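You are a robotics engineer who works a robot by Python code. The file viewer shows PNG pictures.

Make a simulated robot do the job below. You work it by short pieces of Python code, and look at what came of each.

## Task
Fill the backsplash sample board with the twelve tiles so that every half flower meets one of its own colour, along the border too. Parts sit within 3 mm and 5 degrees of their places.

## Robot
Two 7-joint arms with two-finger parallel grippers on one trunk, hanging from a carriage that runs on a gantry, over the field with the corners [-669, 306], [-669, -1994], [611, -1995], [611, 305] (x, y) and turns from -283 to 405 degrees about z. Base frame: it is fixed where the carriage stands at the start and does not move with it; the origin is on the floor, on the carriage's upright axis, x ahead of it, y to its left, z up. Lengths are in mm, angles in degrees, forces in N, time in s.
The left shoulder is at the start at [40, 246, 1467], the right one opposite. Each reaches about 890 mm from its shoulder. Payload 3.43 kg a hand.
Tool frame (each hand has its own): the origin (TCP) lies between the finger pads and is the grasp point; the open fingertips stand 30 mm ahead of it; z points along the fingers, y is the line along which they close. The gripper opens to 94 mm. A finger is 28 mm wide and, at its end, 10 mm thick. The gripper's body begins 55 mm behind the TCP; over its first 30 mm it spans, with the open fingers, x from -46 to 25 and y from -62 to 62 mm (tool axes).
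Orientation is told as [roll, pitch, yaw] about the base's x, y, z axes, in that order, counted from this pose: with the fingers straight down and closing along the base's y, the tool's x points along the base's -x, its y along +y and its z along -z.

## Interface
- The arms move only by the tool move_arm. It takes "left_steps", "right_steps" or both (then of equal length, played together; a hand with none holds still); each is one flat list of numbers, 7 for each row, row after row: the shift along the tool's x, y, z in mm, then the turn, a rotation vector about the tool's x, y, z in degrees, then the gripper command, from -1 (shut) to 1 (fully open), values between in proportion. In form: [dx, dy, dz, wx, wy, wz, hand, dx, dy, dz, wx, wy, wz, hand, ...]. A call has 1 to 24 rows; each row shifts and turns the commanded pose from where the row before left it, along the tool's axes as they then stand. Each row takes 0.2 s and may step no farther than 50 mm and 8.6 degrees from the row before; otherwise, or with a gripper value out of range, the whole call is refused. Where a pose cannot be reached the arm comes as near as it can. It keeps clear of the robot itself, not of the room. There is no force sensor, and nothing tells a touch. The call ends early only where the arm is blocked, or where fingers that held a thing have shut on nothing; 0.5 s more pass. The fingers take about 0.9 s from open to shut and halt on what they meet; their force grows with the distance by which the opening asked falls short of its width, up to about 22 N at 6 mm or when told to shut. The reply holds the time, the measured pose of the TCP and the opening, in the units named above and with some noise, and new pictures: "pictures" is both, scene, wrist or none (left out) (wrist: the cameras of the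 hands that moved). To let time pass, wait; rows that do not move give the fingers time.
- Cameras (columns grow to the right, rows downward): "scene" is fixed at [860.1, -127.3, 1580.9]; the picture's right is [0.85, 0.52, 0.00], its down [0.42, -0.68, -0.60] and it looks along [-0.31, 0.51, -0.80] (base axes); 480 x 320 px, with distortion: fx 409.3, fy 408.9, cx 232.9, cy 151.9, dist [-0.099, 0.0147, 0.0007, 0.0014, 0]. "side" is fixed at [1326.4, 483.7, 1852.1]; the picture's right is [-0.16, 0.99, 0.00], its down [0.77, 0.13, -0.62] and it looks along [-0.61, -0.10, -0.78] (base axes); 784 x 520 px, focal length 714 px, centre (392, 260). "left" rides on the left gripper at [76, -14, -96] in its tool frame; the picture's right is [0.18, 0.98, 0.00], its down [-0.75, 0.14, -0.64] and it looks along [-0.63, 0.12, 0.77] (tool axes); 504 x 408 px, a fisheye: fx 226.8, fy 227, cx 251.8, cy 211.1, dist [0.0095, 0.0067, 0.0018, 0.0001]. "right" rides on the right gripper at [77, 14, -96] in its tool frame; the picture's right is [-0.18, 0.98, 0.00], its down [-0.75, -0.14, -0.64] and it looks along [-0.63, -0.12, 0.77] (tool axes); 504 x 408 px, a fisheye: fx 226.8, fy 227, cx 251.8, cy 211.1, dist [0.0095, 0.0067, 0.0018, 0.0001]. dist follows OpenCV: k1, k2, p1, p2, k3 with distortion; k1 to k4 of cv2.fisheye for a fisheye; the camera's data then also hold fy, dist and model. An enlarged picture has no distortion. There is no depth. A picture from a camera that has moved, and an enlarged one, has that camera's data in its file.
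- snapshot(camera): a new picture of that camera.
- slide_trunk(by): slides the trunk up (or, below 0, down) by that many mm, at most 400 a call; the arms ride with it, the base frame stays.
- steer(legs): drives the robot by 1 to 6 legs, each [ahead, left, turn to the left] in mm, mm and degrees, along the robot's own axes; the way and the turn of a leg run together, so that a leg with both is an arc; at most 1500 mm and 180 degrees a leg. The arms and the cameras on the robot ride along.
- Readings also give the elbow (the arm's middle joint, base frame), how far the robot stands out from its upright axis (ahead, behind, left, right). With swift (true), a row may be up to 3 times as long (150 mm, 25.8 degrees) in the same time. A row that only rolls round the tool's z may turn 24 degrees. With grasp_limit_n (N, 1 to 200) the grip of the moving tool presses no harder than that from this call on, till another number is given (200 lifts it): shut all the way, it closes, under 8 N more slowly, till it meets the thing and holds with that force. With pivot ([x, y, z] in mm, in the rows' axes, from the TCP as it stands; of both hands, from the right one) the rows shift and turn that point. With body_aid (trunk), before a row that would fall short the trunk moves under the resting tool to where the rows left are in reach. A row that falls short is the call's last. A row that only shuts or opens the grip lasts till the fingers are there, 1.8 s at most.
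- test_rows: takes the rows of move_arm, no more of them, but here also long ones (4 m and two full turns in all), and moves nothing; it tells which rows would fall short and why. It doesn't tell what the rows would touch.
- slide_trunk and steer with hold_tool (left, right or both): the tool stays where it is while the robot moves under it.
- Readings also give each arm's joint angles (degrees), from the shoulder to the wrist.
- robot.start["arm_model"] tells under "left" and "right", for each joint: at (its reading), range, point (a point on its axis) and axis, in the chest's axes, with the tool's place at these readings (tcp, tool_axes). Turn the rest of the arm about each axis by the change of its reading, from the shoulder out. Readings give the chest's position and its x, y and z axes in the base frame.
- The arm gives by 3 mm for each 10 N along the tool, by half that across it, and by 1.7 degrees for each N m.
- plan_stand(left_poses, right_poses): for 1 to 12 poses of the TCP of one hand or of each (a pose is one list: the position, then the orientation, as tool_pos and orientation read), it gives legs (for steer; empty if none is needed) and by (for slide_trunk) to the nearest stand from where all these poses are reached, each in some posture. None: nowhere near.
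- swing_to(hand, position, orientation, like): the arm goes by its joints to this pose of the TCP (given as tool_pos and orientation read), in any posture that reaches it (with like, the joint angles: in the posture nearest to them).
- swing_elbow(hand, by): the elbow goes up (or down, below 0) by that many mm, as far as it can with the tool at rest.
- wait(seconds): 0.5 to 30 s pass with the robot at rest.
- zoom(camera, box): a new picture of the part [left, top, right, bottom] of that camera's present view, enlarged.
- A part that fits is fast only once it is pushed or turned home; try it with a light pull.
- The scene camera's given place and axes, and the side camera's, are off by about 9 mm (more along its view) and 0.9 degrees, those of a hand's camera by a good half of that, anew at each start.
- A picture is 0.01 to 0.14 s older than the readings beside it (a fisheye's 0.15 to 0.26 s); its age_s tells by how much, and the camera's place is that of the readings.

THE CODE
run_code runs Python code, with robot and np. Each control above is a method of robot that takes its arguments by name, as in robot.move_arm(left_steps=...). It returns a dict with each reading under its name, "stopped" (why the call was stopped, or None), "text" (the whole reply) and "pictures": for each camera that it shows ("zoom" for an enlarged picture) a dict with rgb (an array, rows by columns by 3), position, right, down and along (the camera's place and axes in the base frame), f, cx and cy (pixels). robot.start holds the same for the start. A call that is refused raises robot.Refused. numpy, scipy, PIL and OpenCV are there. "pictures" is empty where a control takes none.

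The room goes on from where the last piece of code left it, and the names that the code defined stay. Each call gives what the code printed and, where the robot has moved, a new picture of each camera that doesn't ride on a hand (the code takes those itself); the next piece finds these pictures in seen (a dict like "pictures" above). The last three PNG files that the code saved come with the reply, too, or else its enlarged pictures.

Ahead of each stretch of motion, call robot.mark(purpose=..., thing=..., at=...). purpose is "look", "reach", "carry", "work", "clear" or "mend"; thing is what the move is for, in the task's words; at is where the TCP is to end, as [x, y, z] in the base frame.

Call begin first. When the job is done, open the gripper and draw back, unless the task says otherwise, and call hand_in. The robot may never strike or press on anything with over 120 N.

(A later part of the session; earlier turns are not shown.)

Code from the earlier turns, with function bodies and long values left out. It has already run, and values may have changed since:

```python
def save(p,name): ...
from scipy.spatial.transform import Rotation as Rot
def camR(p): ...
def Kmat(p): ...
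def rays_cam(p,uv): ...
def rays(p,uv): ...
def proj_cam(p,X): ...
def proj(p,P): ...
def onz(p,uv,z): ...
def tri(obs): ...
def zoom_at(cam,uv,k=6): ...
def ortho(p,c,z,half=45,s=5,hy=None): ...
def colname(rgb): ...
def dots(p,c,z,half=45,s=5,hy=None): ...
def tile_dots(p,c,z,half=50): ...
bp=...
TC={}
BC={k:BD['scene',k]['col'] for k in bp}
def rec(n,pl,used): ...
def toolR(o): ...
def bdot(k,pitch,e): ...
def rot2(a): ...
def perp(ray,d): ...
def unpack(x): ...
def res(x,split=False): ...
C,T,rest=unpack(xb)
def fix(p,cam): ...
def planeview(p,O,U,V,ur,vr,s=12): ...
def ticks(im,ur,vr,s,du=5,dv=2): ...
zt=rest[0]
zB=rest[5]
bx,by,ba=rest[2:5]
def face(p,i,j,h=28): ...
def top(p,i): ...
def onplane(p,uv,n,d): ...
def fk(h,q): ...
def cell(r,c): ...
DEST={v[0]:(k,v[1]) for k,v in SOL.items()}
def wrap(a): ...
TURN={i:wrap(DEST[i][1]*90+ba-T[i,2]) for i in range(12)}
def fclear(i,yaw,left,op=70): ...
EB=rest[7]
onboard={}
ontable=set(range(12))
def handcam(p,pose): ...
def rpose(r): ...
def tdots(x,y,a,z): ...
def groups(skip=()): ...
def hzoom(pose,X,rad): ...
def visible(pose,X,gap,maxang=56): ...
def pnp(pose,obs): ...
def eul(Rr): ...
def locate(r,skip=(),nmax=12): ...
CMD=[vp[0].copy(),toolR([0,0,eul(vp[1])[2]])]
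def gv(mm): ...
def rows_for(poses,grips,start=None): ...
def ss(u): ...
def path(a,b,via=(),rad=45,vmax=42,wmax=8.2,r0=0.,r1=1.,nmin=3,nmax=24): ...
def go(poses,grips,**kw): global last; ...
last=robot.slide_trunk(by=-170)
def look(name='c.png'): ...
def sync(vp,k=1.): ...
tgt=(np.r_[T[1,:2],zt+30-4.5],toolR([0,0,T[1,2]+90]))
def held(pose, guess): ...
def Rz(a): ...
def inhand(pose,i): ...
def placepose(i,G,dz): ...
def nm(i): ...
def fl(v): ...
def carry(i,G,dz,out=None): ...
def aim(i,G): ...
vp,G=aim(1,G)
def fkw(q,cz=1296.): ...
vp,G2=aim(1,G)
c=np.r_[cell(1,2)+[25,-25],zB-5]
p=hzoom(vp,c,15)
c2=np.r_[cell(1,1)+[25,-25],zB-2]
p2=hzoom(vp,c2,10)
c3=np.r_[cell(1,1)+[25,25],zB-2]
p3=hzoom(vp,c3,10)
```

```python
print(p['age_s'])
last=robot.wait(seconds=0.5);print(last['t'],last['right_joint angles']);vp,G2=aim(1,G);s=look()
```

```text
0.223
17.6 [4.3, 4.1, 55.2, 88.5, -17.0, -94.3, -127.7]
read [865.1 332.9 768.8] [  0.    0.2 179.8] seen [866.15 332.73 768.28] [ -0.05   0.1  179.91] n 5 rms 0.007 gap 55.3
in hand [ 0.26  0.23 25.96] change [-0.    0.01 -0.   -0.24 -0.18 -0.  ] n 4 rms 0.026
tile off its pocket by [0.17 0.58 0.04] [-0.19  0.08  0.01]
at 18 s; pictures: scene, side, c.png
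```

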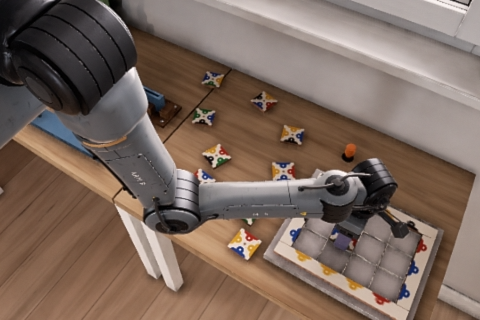

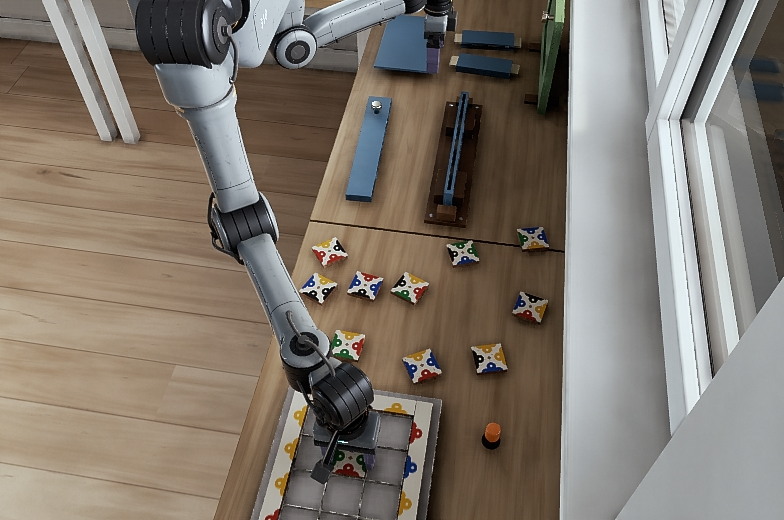

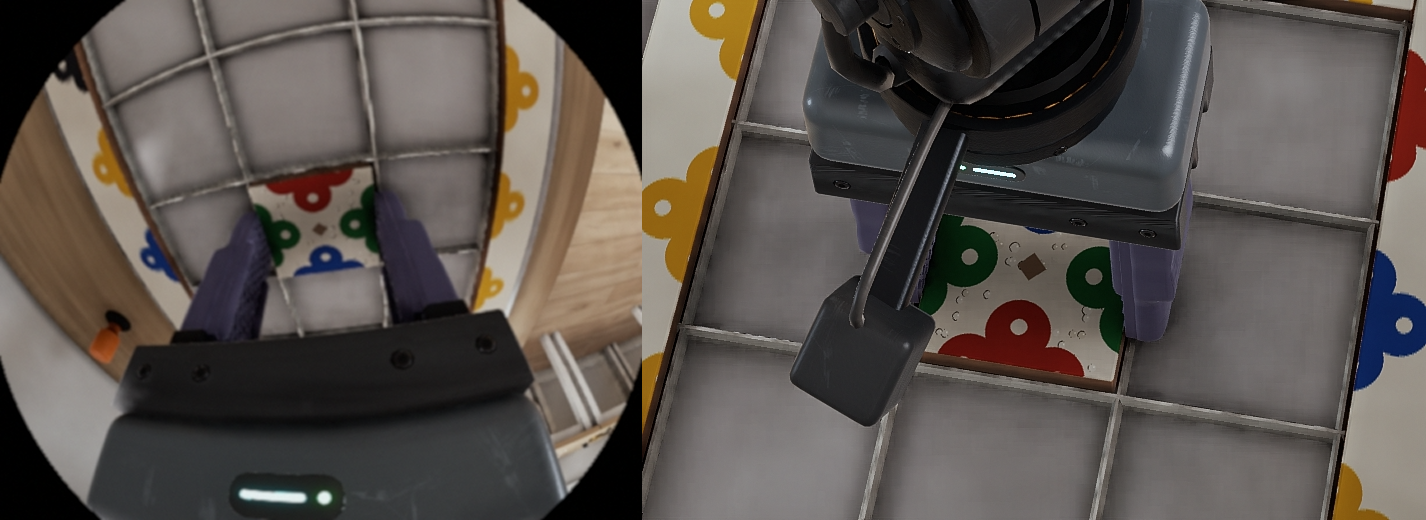

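```python
sync(vp,.5)
def groups(skip=()):
    G=[(('T',i),tdots(*T[i],zt),TC[i]) for i in ontable if i not in skip]
    G+=[(k,np.array([np.r_[[bx,by]+rot2(ba)@bdot(k,60,EB),zB]]),BC[k]) for k in bp]
    G+=[(('P',i),tdots(*v,zB),TC[i]) for i,v in onboard.items() if i not in skip]
    return G
def release(i):
    robot.mark(purpose='clear',thing=nm(i),at=fl(CMD[0]))
    go([tuple(CMD)],gv(70));vp=locate(last);sync(vp,.5);(r,c),k=DEST[i]
    g=held(vp,(vp[1].T@(np.r_[cell(r,c),zB]-vp[0]),vp[1].T@Rz(ba+90*k)))
    d=vp[0]+vp[1]@g[0]-np.r_[cell(r,c),zB];w=np.degrees(Rot.from_matrix(vp[1]@g[1]@Rz(-ba-90*k)).as_rotvec())
    print('== tile',i,'lies off its pocket by',d,w)
    assert abs(d).max()<1 and abs(w).max()<1.3
    onboard[i]=(*(cell(r,c)+d[:2]),ba+90*k+w[2])
def pick(i,placeyaw,depth=4.3):
    yaw=placeyaw+ba-TURN[i];print('pick',i,'yaw',yaw,'finger room',fclear(i,yaw,ontable));assert fclear(i,yaw,ontable)>4
    tgt=(np.r_[T[i,:2],zt+30-depth],toolR([0,0,yaw]));robot.mark(purpose='reach',thing=nm(i),at=fl(tgt[0]))
    pp=path(CMD,tgt,[np.r_[CMD[0][:2],815],np.r_[T[i,:2],805]],rad=50,r0=.04,r1=.93,nmax=23)
    print(len(pp),robot.test_rows(right_steps=rows_for(pp,[gv(70)]*len(pp)))['text'])
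    go(pp+[pp[-1]],[gv(70)]*len(pp)+[-1]);return gripped(i)
def gripped(i):
    ontable.discard(i);assert 53<last['right_finger_gap']<57
    G=held(tuple(CMD),inhand(CMD,i));G0=inhand(CMD,i)[1];assert 23<G[0][2]<27.3
    CMD[0][2]=zt-(CMD[1]@G[0])[2]
    return G[0],G0
release(1);G=pick(4,180);s=look()
```

```text
t 18.6 cmd [866.15 332.73 768.28] [ -0.03   0.05 179.9 ] got [866.6, 333.8, 766.5] [0.0, 0.2, 179.8] gap 70.5 q [4.3, 4.2, 55.1, 88.3, -17.0, -94.2, -127.7] chest z 1295.7
read [866.6 333.8 766.5] [  0.    0.2 179.8] seen [865.89 332.68 767.04] [ -0.07   0.08 179.88] n 4 rms 0.008 gap 70.5
in hand [ 0.6   0.24 24.69] change [ 0.24 -0.52 -0.08 -0.09 -0.09  0.  ] n 4 rms 0.021
== tile 1 lies off its pocket by [0.24 0.52 0.08] [-0.09  0.09 -0.  ]
pick 4 yaw 67.5933868064703 finger room 10.726785431197712
18 every row is in reach
t 23.7 cmd [521.01 195.91 744.93] [ 0.    0.   67.59] got [521.0, 194.1, 745.4] [0.0, -0.1, 67.8] gap 55.3 q [-43.7, 1.9, -8.9, 123.5, 26.1, -79.0, 4.8] chest z 1295.8
in hand [-1.24  0.15 25.82] change [-1.24  0.15  0.12 -0.05 -0.04  0.04] n 4 rms 0.019
at 24 s; pictures: scene, side, c.png
```

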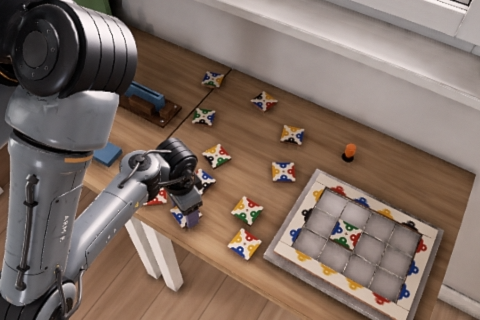

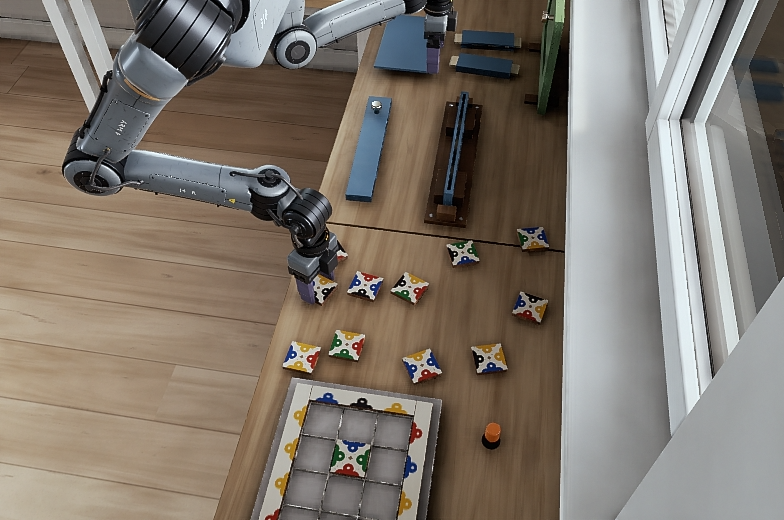

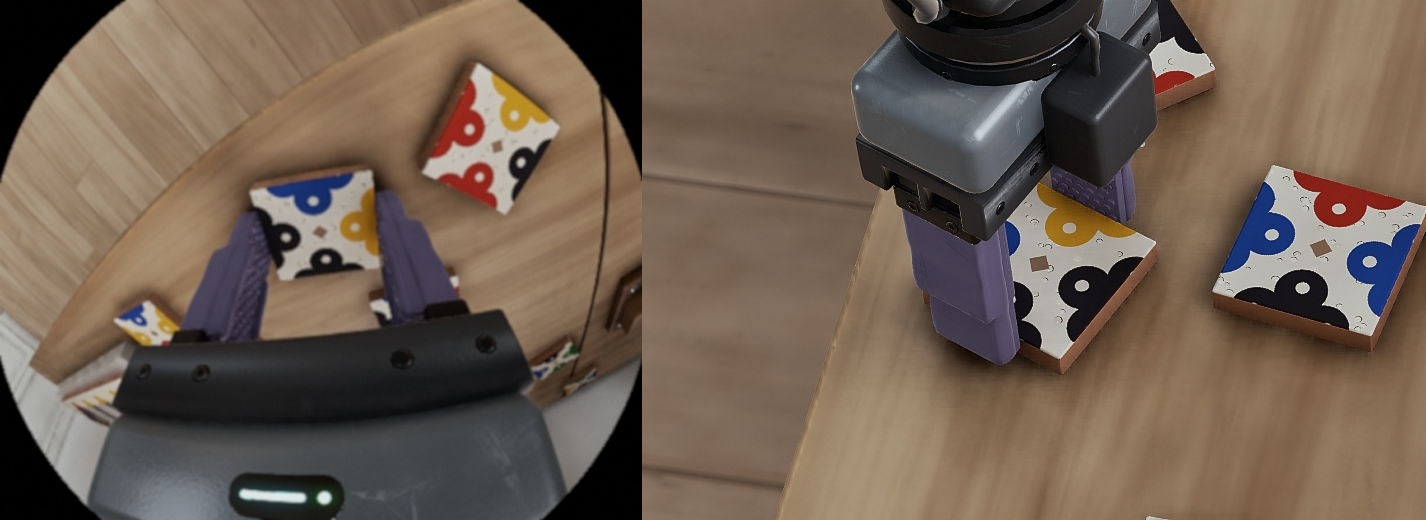

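```python
def carry(i,G,dz,out=None,r0=.04):
    robot.mark(purpose='carry',thing=nm(i),at=fl(placepose(i,G,dz)[0]))
    tgt=placepose(i,G,14);h=tgt[0][2]+24
    via=([np.r_[CMD[0][:2],h]] if out is None else out)+[np.r_[tgt[0][:2],h]]
    pp=path(CMD,tgt,via,rad=60,r0=r0,r1=.97,wmax=8.4,nmax=22);pp+=[pp[-1]]*2
    tx=robot.test_rows(right_steps=rows_for(pp,[-1]*len(pp)))['text'];assert tx.startswith('every row'),tx
    go(pp,-1)
def setin(i,G,dz):
    vp,g=aim(i,G);sync(vp,.5)
    w=Rot.from_matrix(G[1].T@g[1]).as_rotvec();assert np.degrees(abs(w)).max()<1.5 and abs(g[0]-G[0]).max()<1
    G=(g[0],G[1]@Rot.from_rotvec(w*[0,0,1]).as_matrix());tgt=placepose(i,G,dz);assert np.linalg.norm((tgt[0]-CMD[0])[:2])<4
    a=(CMD[0].copy(),CMD[1].copy())
    pp=[(np.r_[a[0][:2]+(tgt[0]-a[0])[:2]*u,a[0][2]+(tgt[0]-a[0])[2]*v],tgt[1]) for u,v in ((.8,.15),(1,.5),(1,.85),(1,1))]
    go(pp,-1)
carry(4,G,.7);setin(4,G,.7);release(4);G=pick(10,180);s=look()
```

```text
t 27.9 cmd [807.53 332.14 782.1 ] [  0.     0.   179.95] got [808.7, 330.5, 783.4] [0.0, -0.1, 180.0] gap 55.3 q [0.0, -2.2, 49.2, 99.2, -10.4, -97.7, -128.5] chest z 1295.9
read [808.7 330.5 783.4] [  0.   -0.1 180. ] seen [807.95 331.32 782.38] [  0.02  -0.22 179.93] n 9 rms 0.022 gap 55.3
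in hand [-1.24  0.21 25.71] change [ 0.    0.05 -0.11 -0.09 -0.08  0.02] n 4 rms 0.029
tile off its pocket by [ 0.33 -0.88 14.4 ] [-0.11  0.31 -0.04]
t 29.0 cmd [807.52 332.19 768.69] [  0.     0.   179.97] got [806.4, 332.8, 768.5] [0.1, -0.1, 180.0] gap 55.3 q [-0.4, -2.0, 48.8, 96.9, -10.4, -95.5, -127.9] chest z 1295.9
t 30.2 cmd [807.52 332.19 768.69] [  0.     0.   179.97] got [806.5, 332.9, 768.6] [0.1, -0.1, 180.0] gap 70.8 q [-0.4, -2.0, 48.8, 96.9, -10.4, -95.5, -127.9] chest z 1295.9
read [806.5 332.9 768.6] [  0.1  -0.1 180. ] seen [807.45 332.25 768.14] [  0.03  -0.2  179.85] n 9 rms 0.022 gap 70.8
in hand [-1.25  0.29 25.76] change [-0.17  0.03 -0.12 -0.08 -0.1   0.12] n 4 rms 0.025
== tile 4 lies off its pocket by [-0.17 -0.03  0.12] [-0.08  0.1  -0.12]
pick 10 yaw 31.064293338735098 finger room 34.17038589056415
22 right hand would fall short: row 15, 16, 17, 18, 19 (row 15: the arm would meet the robot's body; short by 9.0 mm and 7.0 degrees; another posture of the arm reaches the last pose; with body_aid the robot looks for a place from which the rows are in reach)
t 33.7 cmd [662.39 422.25 744.93] [ 0.    0.   31.06] got [702.6, 398.6, 807.4] [-0.2, -0.1, 78.7] gap 70.8 q [-4.2, 6.3, 14.8, 103.1, 34.0, -102.5, -36.0] chest z 1296.4
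Traceback (most recent call last):
  File "code22", line 16, in <module>
    carry(4,G,.7);setin(4,G,.7);release(4);G=pick(10,180);s=look()
                                             ~~~~^^^^^^^^
  File "code21", line 21, in pick
    go(pp+[pp[-1]],[gv(70)]*len(pp)+[-1]);return gripped(i)
                                                 ~~~~~~~^^^
  File "code21", line 23, in gripped
    ontable.discard(i);assert 53<last['right_finger_gap']<57
                              ^^^^^^^^^^^^^^^^^^^^^^^^^^^^^^
AssertionError
at 34 s; pictures: scene, side, 190_zoom.png, 191_zoom.png, 192_zoom.png
```

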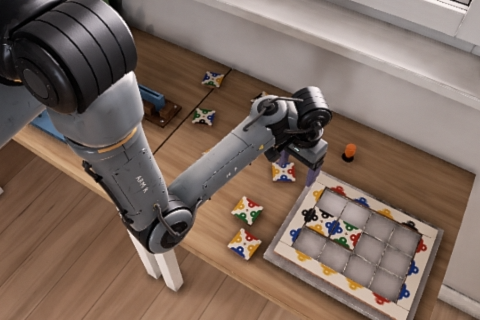

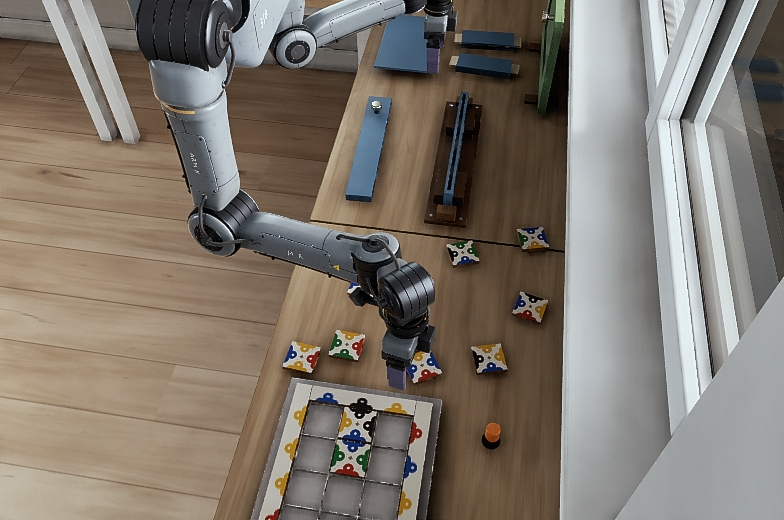

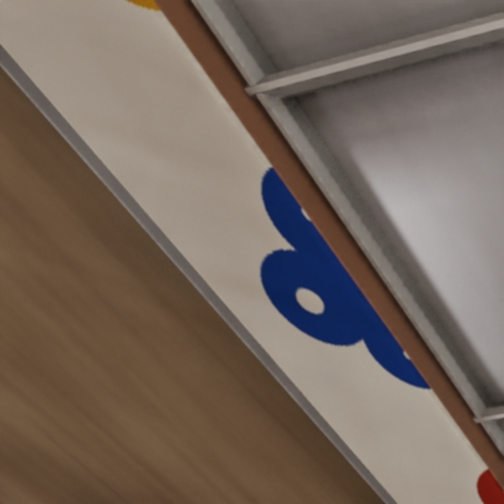

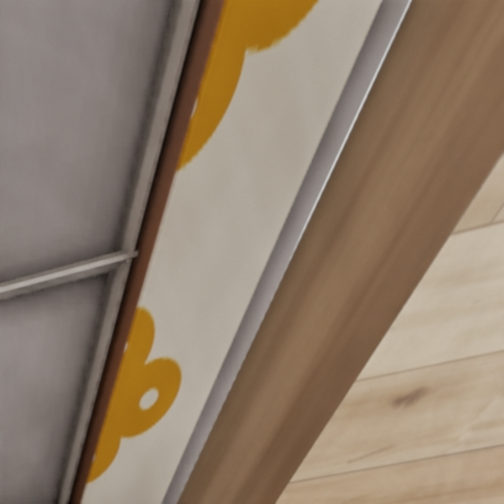

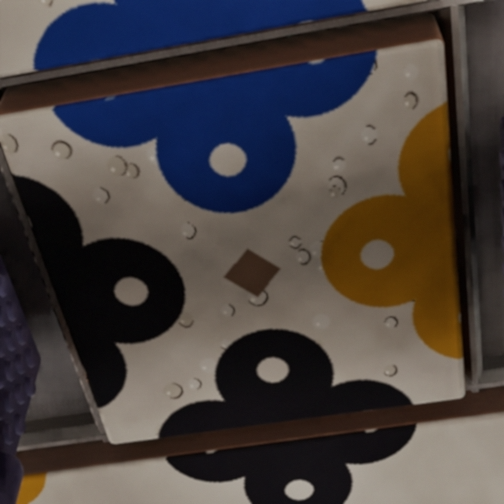

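```python
print(last['text']);ontable.add(10)
vp=locate(last);print(fkw(last['right_joint angles'])[0])
CMD[0]=(rpose(last)[0]+fkw(last['right_joint angles'])[0])/2;CMD[1]=toolR([0,0,last['right_orientation'][2]])
def ok(pp,start=None,show=True):
    tx=robot.test_rows(right_steps=rows_for(pp,[gv(70)]*len(pp),start))['text']
    if show and not tx.startswith('every row'): print(tx)
    return tx.startswith('every row')
hov=(np.r_[T[10,:2],760],toolR([0,0,T[10,2]]))
for r0 in (0,.15,.3,.45):
    pp=path(CMD,hov,[np.r_[T[10,:2],775]],rad=30,r0=r0);print(r0,len(pp),ok(pp))
look();
```

```text
t: 33.7
left_tool_pos: [-147.6, 338.8, 829.2]
left_orientation: [0.0, -0.1, 90.4]
left_finger_gap: 93.8
left_joint angles: [-6.9, -5.3, 34.3, 113.4, -1.7, -104.7, -33.0]
left_elbow: [55.5, 45.6, 957.3]
right_tool_pos: [702.6, 398.6, 807.4]
right_orientation: [-0.2, -0.1, 78.7]
right_finger_gap: 70.8
right_joint angles: [-4.2, 6.3, 14.8, 103.1, 34.0, -102.5, -36.0]
right_elbow: [580.1, 70.7, 957.5]
right hand out of reach, approached as far as the arm can: row 15 (row 15: the arm would meet the robot's body; short by 9.0 mm and 7.0 degrees)
right joints allow a turn about the tool's z of: [0.0, -200.0]
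trunk travel left (down, up): [-450.0, 331.0]
robot x, y, heading: [290.4, 20.7, 90.5]
stands out: [427.0, 94.0, 496.0, 470.0]
chest position: [290.4, 22.0, 1296.4]
chest axes: [[-0.0073, 1.0, 0.0], [-1.0, -0.0073, -0.0001], [-0.0001, 0.0, 1.0]]
read [702.6 398.6 807.4] [-0.2 -0.1 78.7] seen [703.58 397.47 807.92] [-0.22 -0.16 78.57] n 17 rms 0.033 gap 70.8
[704.02 397.06 807.37]
right hand would fall short: row 2, 3, 4, 5, 6, 7, 8 (row 2: the arm would meet the robot's body; short by 7.0 mm and 4.0 degrees; another posture of the arm reaches the last pose; with body_aid the robot looks for a place from which the rows are in reach)
0 9 False
right hand would fall short: row 3, 4, 5, 6, 7, 8 (row 3: the arm would meet the robot's body; short by 5.0 mm and 4.0 degrees; another posture of the arm reaches the last pose; with body_aid the robot looks for a place from which the rows are in reach)
0.15 10 False
0.3 10 True
0.45 10 True
at 34 s; pictures: scene, side, c.png
```

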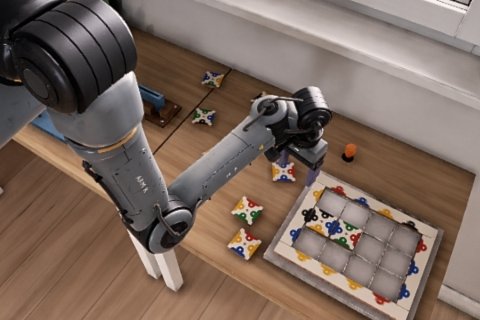

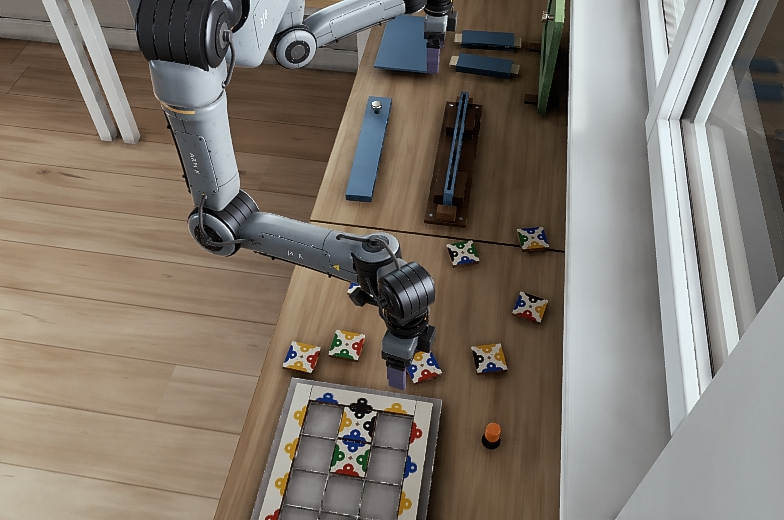

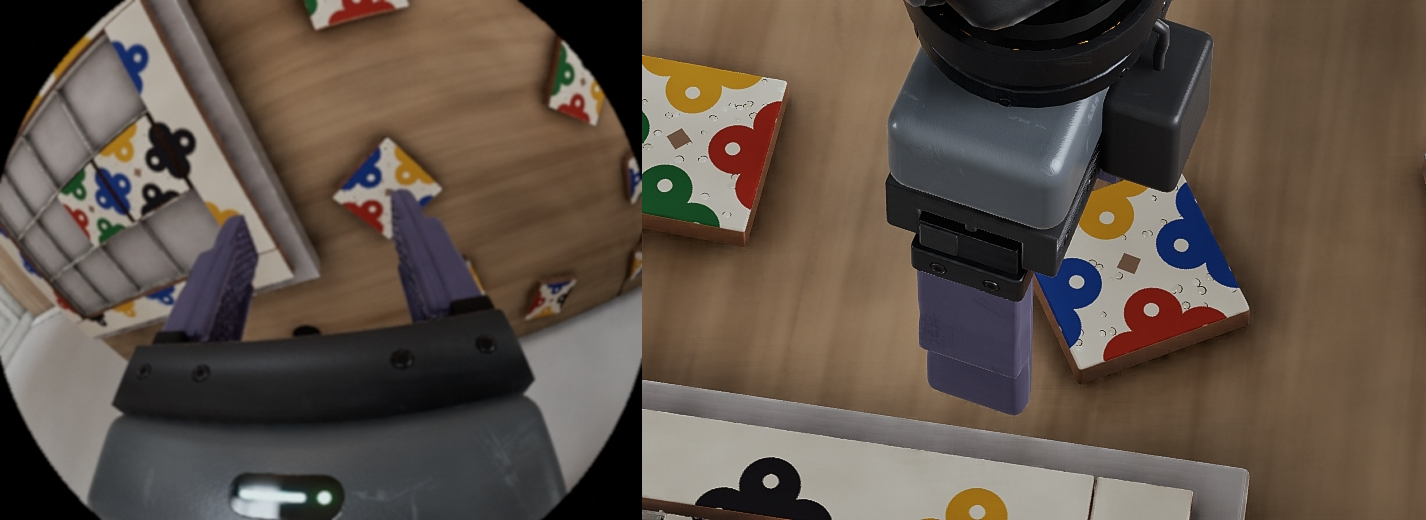

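```python
robot.mark(purpose='reach',thing=nm(10),at=fl(np.r_[T[10,:2],744.9]))
pp=path(CMD,hov,[np.r_[T[10,:2],775]],rad=30,r0=.4);assert ok(pp);go(pp+[pp[-1]],gv(70))
vp=locate(last);assert np.linalg.norm(vp[0]-CMD[0])<4 and abs(eul(vp[1])[2]-T[10,2])<2
sync(vp,.8);tgt=(np.r_[T[10,:2],zt+30-4.3],toolR([0,0,T[10,2]]));pp=path(CMD,tgt,nmax=3)
go(pp+[pp[-1]],[gv(70)]*len(pp)+[-1]);G=gripped(10)
def go(poses,grips,**kw):
    global last
    if np.isscalar(grips): grips=[grips]*len(poses)
    assert ok(poses)
    r=robot.move_arm(right_steps=rows_for(poses,grips),**kw);CMD[0],CMD[1]=poses[-1][0].copy(),poses[-1][1].copy();last=r
    print('t',r['t'],'cmd',CMD[0],eul(CMD[1]),'got',r['right_tool_pos'],r['right_orientation'],'gap',r['right_finger_gap'],'q',r['right_joint angles'],'chest z',r['chest position'][2])
    if r['stopped'] or np.linalg.norm(CMD[0]-r['right_tool_pos'])>6: print(r['text']);raise RuntimeError(r['stopped'])
    return r
def ground(P,skip):
    h=np.full(len(P),zt-9)
    for j in ontable-{skip}: h[(np.abs((P[:,:2]-T[j,:2])@rot2(T[j,2]))<32).all(1)]=zt
    q=np.abs(P[:,:2]-[bx,by]);h[(q<[168,138]).all(1)]=zB-9;h[(q<[154,124]).all(1)]=zB
    h[(P[:,0]<322)&(P[:,1]>372)&(P[:,1]<475)]=790;h[np.linalg.norm(P[:,:2]-[783,557],axis=1)<30]=760
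    return h
def room(pp,i,G=None,start=None):
    L=np.array([[x,y,30] for x in (-14,0,14) for y in (-46,-35,35,46)],float)
    if G is not None: L=np.r_[L*[1,.85,1],G[0]+np.array([[x,y,-9] for x in (-28,-14,0,14,28) for y in (-28,-14,0,14,28)])@G[1].T]
    seq=[tuple(start or CMD)]+list(pp);m=99
    for a,b in zip(seq,seq[1:]):
        for u in (.25,.5,.75,1):
            t=a[0]*(1-u)+b[0]*u;d=min(np.linalg.norm((t-seq[0][0])[:2]),np.linalg.norm((t-seq[-1][0])[:2]))
            if d<4: continue
            P=t+L@(a[1]*(1-u)+b[1]*u).T;m=min(m,(P[:,2]-ground(P,i)).min())
    return m
def plan_carry(i,G):
    tgt=placepose(i,G,14)
    for h0,h1 in ((22,22),(14,20),(10,16),(8,12)):
        for r0,r1 in ((.04,.97),(.04,.7),(.04,.45),(.3,.97),(.5,.97)):
            try: pp=path(CMD,tgt,[np.r_[CMD[0][:2],tgt[0][2]+h0],np.r_[tgt[0][:2],tgt[0][2]+h1]],rad=45,r0=r0,r1=r1,wmax=8.4,vmax=46,nmax=22)
            except AssertionError: continue
            c=room(pp,i,G)
            if c>5 and ok(pp,show=False): print('carry',i,h0,h1,r0,r1,len(pp),'room',round(c,1));return pp+[pp[-1]]*2
    raise RuntimeError('no carry')
pp=plan_carry(10,G);look();
```

```text
t 36.1 cmd [662.39 422.25 760.  ] [ 0.    0.   31.06] got [661.0, 423.4, 761.1] [0.1, 0.0, 31.3] gap 70.8 q [0.8, 4.3, 6.5, 91.8, 52.9, -95.2, -0.3] chest z 1296.4
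read [661.  423.4 761.1] [ 0.1  0.  31.3] seen [663.25 422.12 760.34] [ 0.03 -0.11 31.46] n 14 rms 0.030 gap 70.8
t 38.3 cmd [662.39 422.25 744.93] [ 0.    0.   31.06] got [662.2, 422.3, 746.3] [0.1, -0.1, 30.8] gap 55.3 q [1.5, 1.6, 9.1, 89.3, 51.9, -91.7, -1.5] chest z 1296.4
in hand [-0.49  0.18 26.04] change [-0.49  0.18  0.34 -0.16  0.03 -0.18] n 4 rms 0.018
carry 10 14 20 0.04 0.97 22 room 16.8
at 38 s; pictures: scene, side, c.png
```

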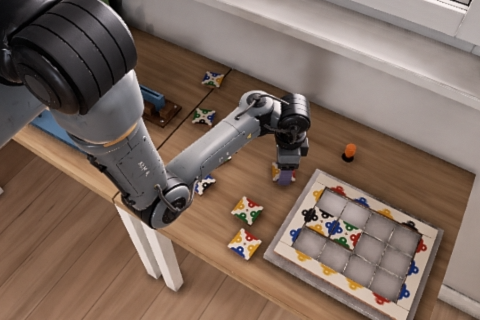

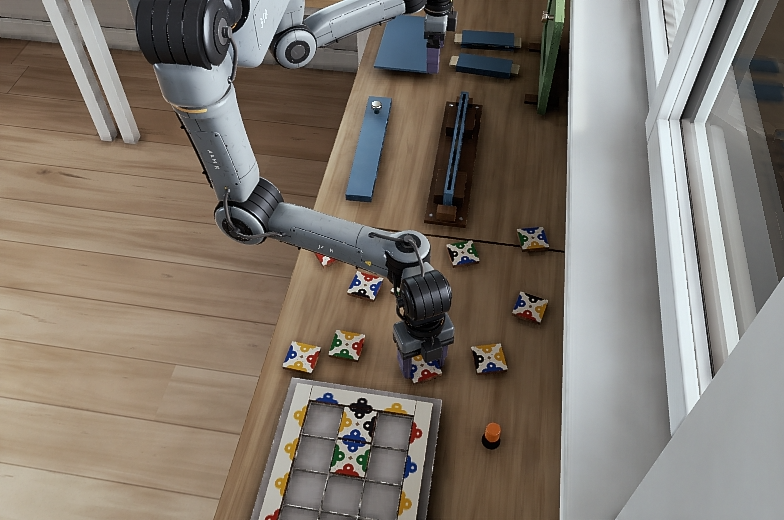

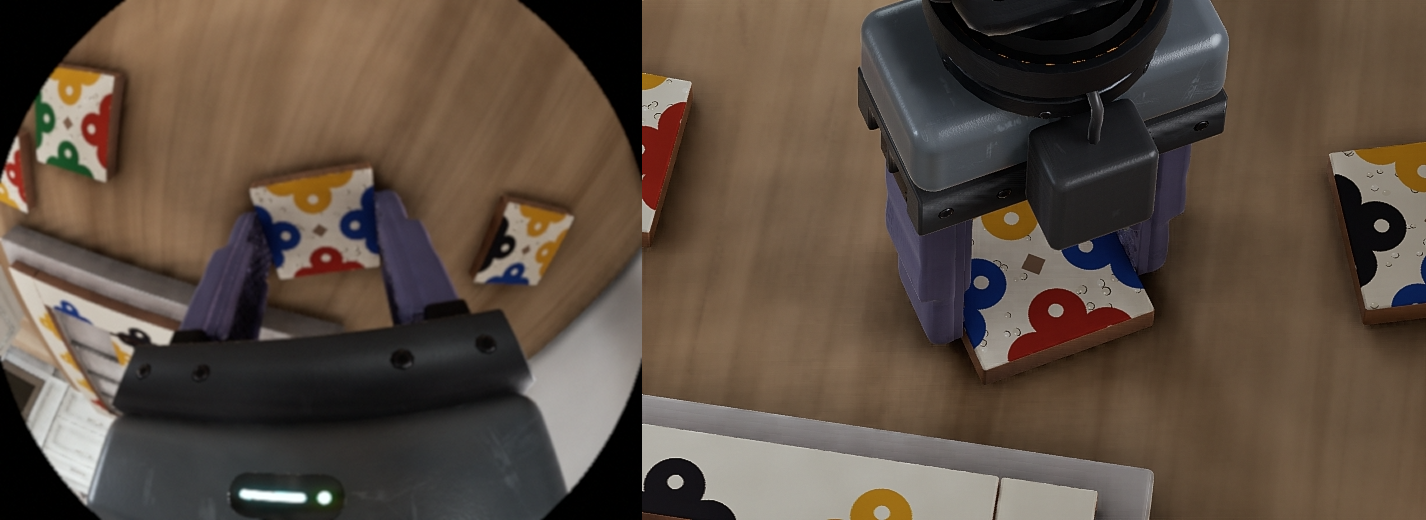

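```python
robot.mark(purpose='carry',thing=nm(10),at=fl(placepose(10,G,.7)[0]))
go(pp,-1);setin(10,G,.7);release(10)
def tilted(i,placeyaw,tilt=10,shift=4,depth=3.4):
    yaw=placeyaw+ba-TURN[i];Rr=toolR([0,-tilt,yaw]);out=toolR([0,0,yaw])[:,0]
    return (np.r_[T[i,:2],zt-depth]+out*shift-30*Rr[:,2],Rr),out
g7,out7=tilted(7,180);print(g7[0],'wrist',g7[0]-190*g7[1][:,2])
pre7=(g7[0]+out7*30+[0,0,15],g7[1])
for h in (805,795):
  for r0,r1 in ((.04,.97),(.3,1),(.5,1),(.04,.6)):
    try: pp=path(CMD,pre7,[np.r_[CMD[0][:2],h],pre7[0]+out7*60+[40,0,20]],rad=60,r0=r0,r1=r1,nmax=22)
    except AssertionError: continue
    print(h,r0,r1,len(pp),room(pp,None),ok(pp+[g7]))
```

```text
t 43.6 cmd [926.77 332.07 782.32] [  0.     0.   179.95] got [924.5, 332.6, 783.3] [-0.2, 0.1, 179.8] gap 55.3 q [9.4, 12.2, 62.1, 78.9, -32.0, -94.7, -120.2] chest z 1295.8
read [924.5 332.6 783.3] [ -0.2   0.1 179.8] seen [924.7  332.19 782.6 ] [ -0.22  -0.12 179.86] n 9 rms 0.026 gap 55.3
in hand [-0.44  0.24 25.85] change [ 0.05  0.06 -0.2  -0.18  0.07 -0.17] n 4 rms 0.020
tile off its pocket by [-2.07  0.16 14.48] [0.04 0.05 0.07]
t 44.7 cmd [926.72 332.13 768.82] [  0.     0.   179.79] got [926.4, 331.7, 768.9] [-0.1, 0.0, 179.8] gap 55.3 q [8.6, 13.3, 61.1, 75.9, -31.5, -92.0, -119.8] chest z 1295.9
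t 45.4 cmd [926.72 332.13 768.82] [  0.     0.   179.79] got [926.4, 331.9, 768.9] [0.2, 0.1, 179.7] gap 70.3 q [8.5, 13.4, 60.7, 75.9, -31.4, -92.1, -119.5] chest z 1295.8
read [926.4 331.9 768.9] [  0.2   0.1 179.7] seen [927.28 331.46 768.18] [  0.14  -0.02 179.77] n 9 rms 0.016 gap 70.3
in hand [-0.35  0.07 25.83] change [ 0.64  0.56 -0.08 -0.11 -0.05 -0.04] n 4 rms 0.020
== tile 10 lies off its pocket by [ 0.64 -0.56  0.08] [-0.11  0.05  0.04]
[497.4  601.81 745.37] wrist [489.45 569.79 932.49]
805 0.04 0.97 18 13.813730203505997 True
805 0.3 1 20 14.576315558632245 True
805 0.5 1 22 11.932105740997827 True
805 0.04 0.6 22 15.728342839004881 True
795 0.04 0.97 18 8.076619349531484 True
795 0.3 1 20 8.525874060546698 True
795 0.5 1 22 9.489638603932576 True
795 0.04 0.6 22 7.683268575751981 True
at 45 s; pictures: scene, side, 249_zoom.png, 250_zoom.png, 251_zoom.png
```

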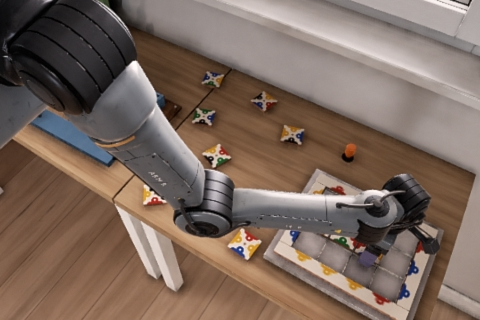

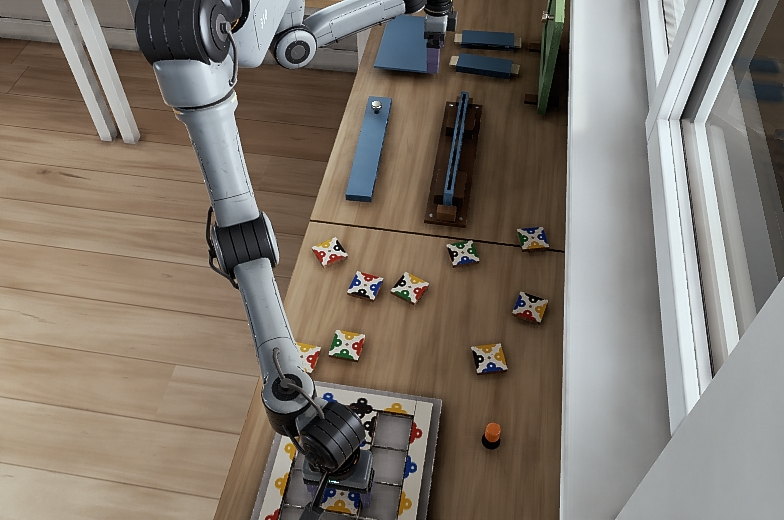

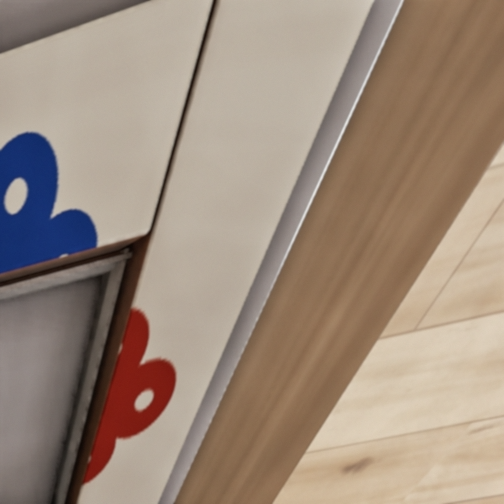

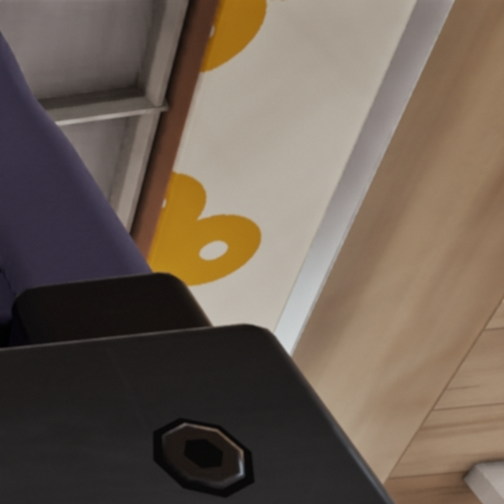

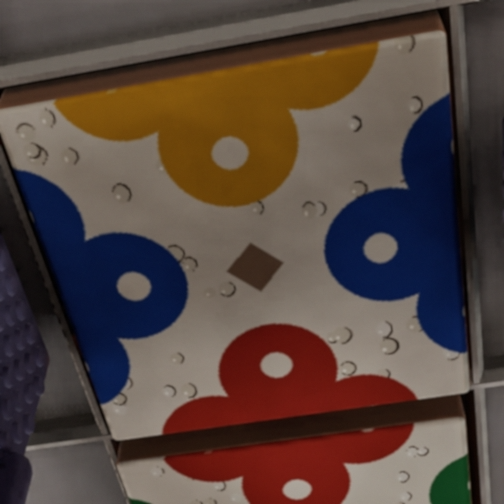

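```python
robot.mark(purpose='reach',thing=nm(7),at=fl(g7[0]))
pp=path(CMD,pre7,[np.r_[CMD[0][:2],805],pre7[0]+out7*60+[40,0,20]],rad=60,r0=.04,r1=.97,nmax=22)
print('max wrist y',max((p[0]-190*p[1][:,2])[1] for p in pp))
go(pp+[pp[-1]]*2,gv(70));vp=locate(last)
def front(): return last['stands out'][0]+20.7+.0075*(last['right_tool_pos'][0]-290)
print('front y',front());look();save(robot.zoom(camera='side',box=[400,150,640,310])['pictures']['zoom'],'a.png')
```

```text
max wrist y 540.6756173458053
t 49.6 cmd [490.17 572.7  760.37] [  0.   -10.    76.05] got [488.7, 573.1, 761.4] [0.0, -10.0, 76.0] gap 70.3 q [16.7, -4.3, -8.6, 72.6, 30.5, -79.0, -6.7] chest z 1296.3
read [488.7 573.1 761.4] [  0. -10.  76.] seen [490.19 573.29 760.29] [  0.03 -10.04  75.94] n 10 rms 0.019 gap 70.3
front y 610.19025
at 50 s; pictures: scene, side, c.png, a.png
```

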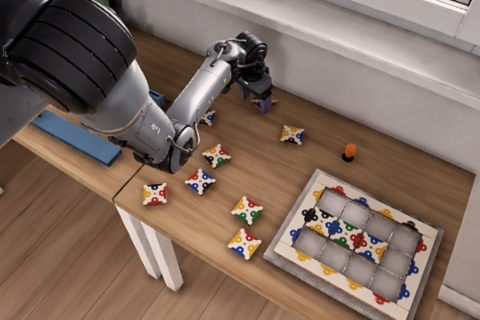

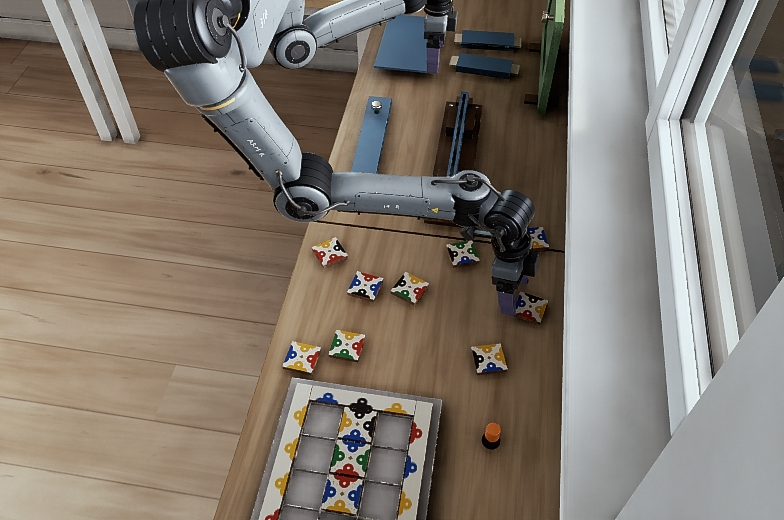

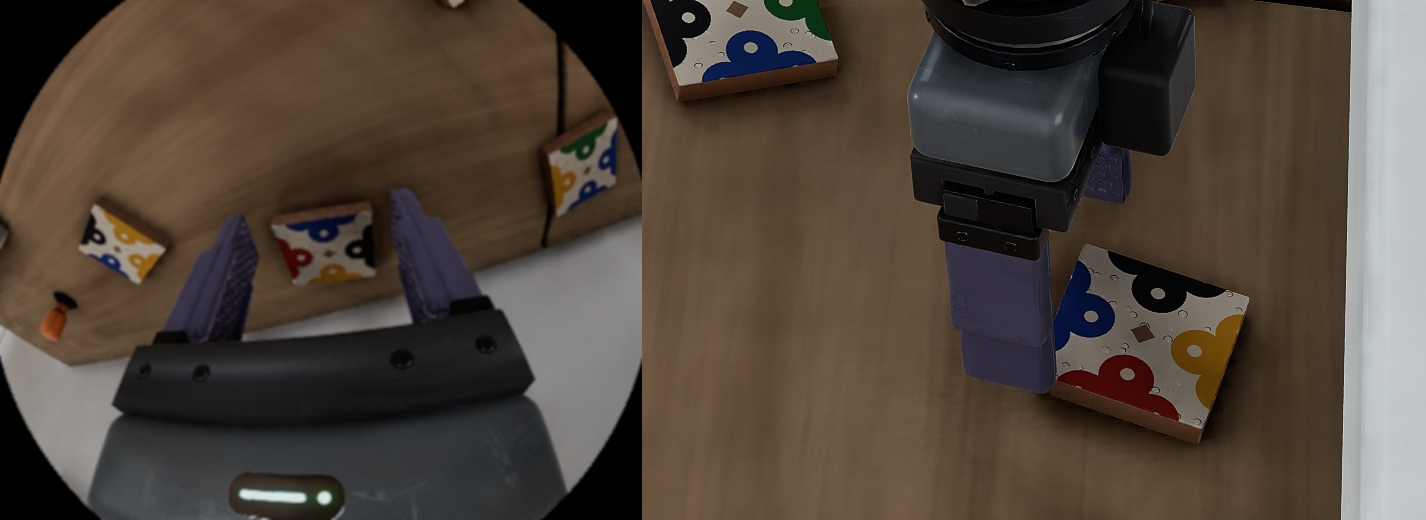

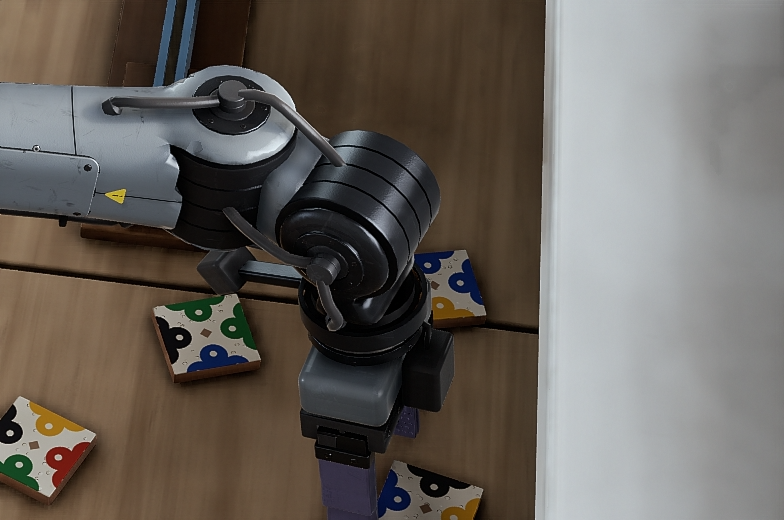

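```python
sync(vp,.5);pp=path(CMD,g7,vmax=25,nmax=4)
go(pp+[pp[-1]],[gv(70)]*len(pp)+[-1]);G=gripped(7)
def tipdepth(G): return max(-(G[1].T@(np.array([x,0,30.])-G[0]))[2] for x in (-14,14))
print('deepest tip corner',tipdepth(G))
def plan_out(i,G,out):
    tgt=placepose(i,G,14)
    for h in (22,14):
      for r0,r1 in ((.1,.97),(.1,.7),(.3,.97),(.45,.97)):
        try: pp=path(CMD,tgt,[CMD[0]+out*70+[15,0,38],np.r_[tgt[0][:2],tgt[0][2]+h]],rad=45,r0=r0,r1=r1,wmax=8.4,vmax=46,nmax=22)
        except AssertionError: continue
        c=room(pp[2:],i,G,start=pp[1]);o=ok(pp+[placepose(i,G,2)]);print(h,r0,r1,len(pp),c,o,'wrist y',max((p[0]-190*p[1][:,2])[1] for p in pp))
        if o and c>5: return pp+[pp[-1]]*2
pp=plan_out(7,G,out7);look();
```

```text
t 52.1 cmd [497.4  601.81 745.37] [  0.   -10.    76.05] got [495.0, 601.6, 745.1] [0.0, -10.0, 76.0] gap 55.6 q [22.1, -5.8, -4.2, 62.6, 26.7, -74.0, -6.2] chest z 1296.3
in hand [-5.24  0.25 27.35] change [-0.71  0.25  0.   -0.   -0.03 -0.01] n 4 rms 0.033
Traceback (most recent call last):
  File "code27", line 3, in <module>
    go(pp+[pp[-1]],[gv(70)]*len(pp)+[-1]);G=gripped(7)
                                            ~~~~~~~^^^
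  File "code21", line 24, in gripped
    G=held(tuple(CMD),inhand(CMD,i));G0=inhand(CMD,i)[1];assert 23<G[0][2]<27.3
                                                                ^^^^^^^^^^^^^^^
AssertionError
at 52 s; pictures: scene, side, 272_zoom.png
```

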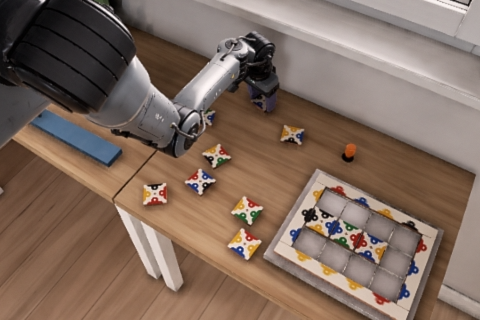

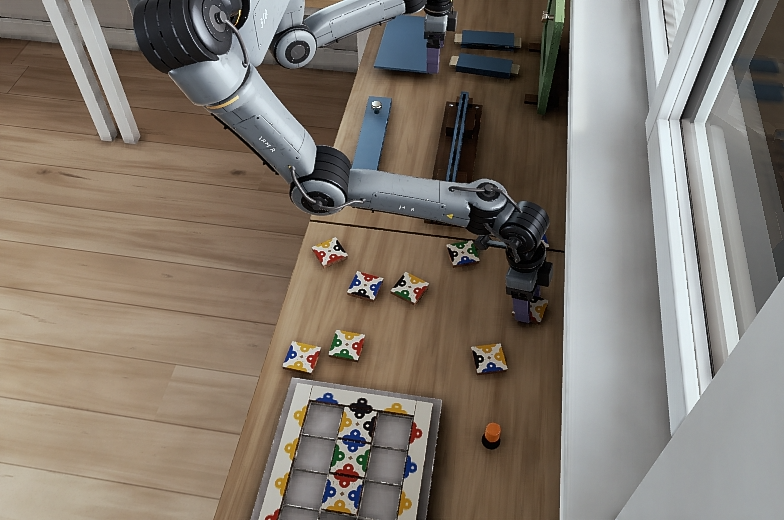

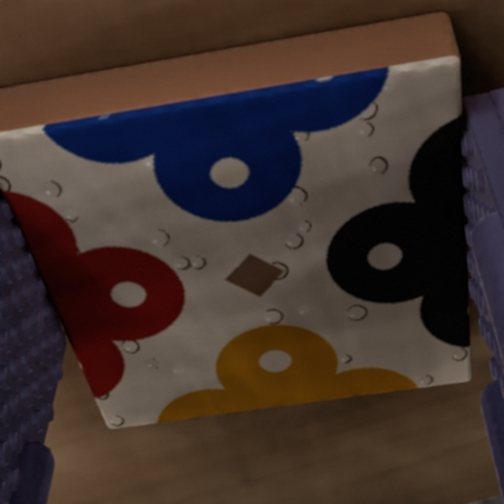

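```python
def tipdepth(G): return max(-(G[1].T@(np.array([x,0,30.])-G[0]))[2] for x in (-14,14))
def gripped(i):
    ontable.discard(i);assert 53<last['right_finger_gap']<57
    G0=inhand(CMD,i);G=(held(tuple(CMD),G0)[0],G0[1]);print('tip depth',tipdepth(G));assert 2.8<tipdepth(G)<7
    CMD[0][2]=zt-(CMD[1]@G[0])[2]
    return G
G=gripped(7)
def plan_out(i,G,out,extra=()):
    tgt=placepose(i,G,14)
    for h in (22,14):
      for r0,r1 in ((.1,.97),(.1,.7),(.3,.97),(.45,.97)):
        try: pp=path(CMD,tgt,list(extra or [CMD[0]+out*70+[15,0,38]])+[np.r_[tgt[0][:2],tgt[0][2]+h]],rad=45,r0=r0,r1=r1,wmax=8.4,vmax=46,nmax=22)
        except AssertionError: continue
        c=room(pp[2:],i,G,start=pp[1]);o=ok(pp+[placepose(i,G,2)]);print(h,r0,r1,len(pp),c,o,'wrist y',max((p[0]-190*p[1][:,2])[1] for p in pp))
        if o and c>5: return pp+[pp[-1]]*2
    raise RuntimeError('no way out')
pp=plan_out(7,G,out7)
robot.mark(purpose='carry',thing=nm(7),at=fl(placepose(7,G,2)[0]))
go(pp,-1);vp,g=aim(7,G);look();
```

```text
in hand [-5.25  0.25 27.36] change [-0.72  0.25  0.01 -0.01 -0.03 -0.01] n 4 rms 0.031
tip depth 5.944441623045785
22 0.1 0.97 19 14.801691227930405 True wrist y 564.7174375421969
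t 56.4 cmd [996.2  332.08 782.31] [  0.   -10.   179.95] got [994.9, 331.8, 783.9] [0.4, -9.9, -179.9] gap 55.6 q [18.0, 29.2, 66.4, 50.7, -33.7, -94.3, -124.8] chest z 1296.3
read [994.9 331.8 783.9] [   0.4   -9.9 -179.9] seen [995.29 331.43 783.2 ] [   0.32   -9.95 -179.9 ] n 9 rms 0.016 gap 55.6
in hand [-5.32  0.19 27.58] change [-0.07 -0.06  0.22  0.    0.02 -0.02] n 4 rms 0.023
tile off its pocket by [-1.   -0.77 14.68] [-0.31 -0.07  0.22]
at 56 s; pictures: scene, side, c.png
```

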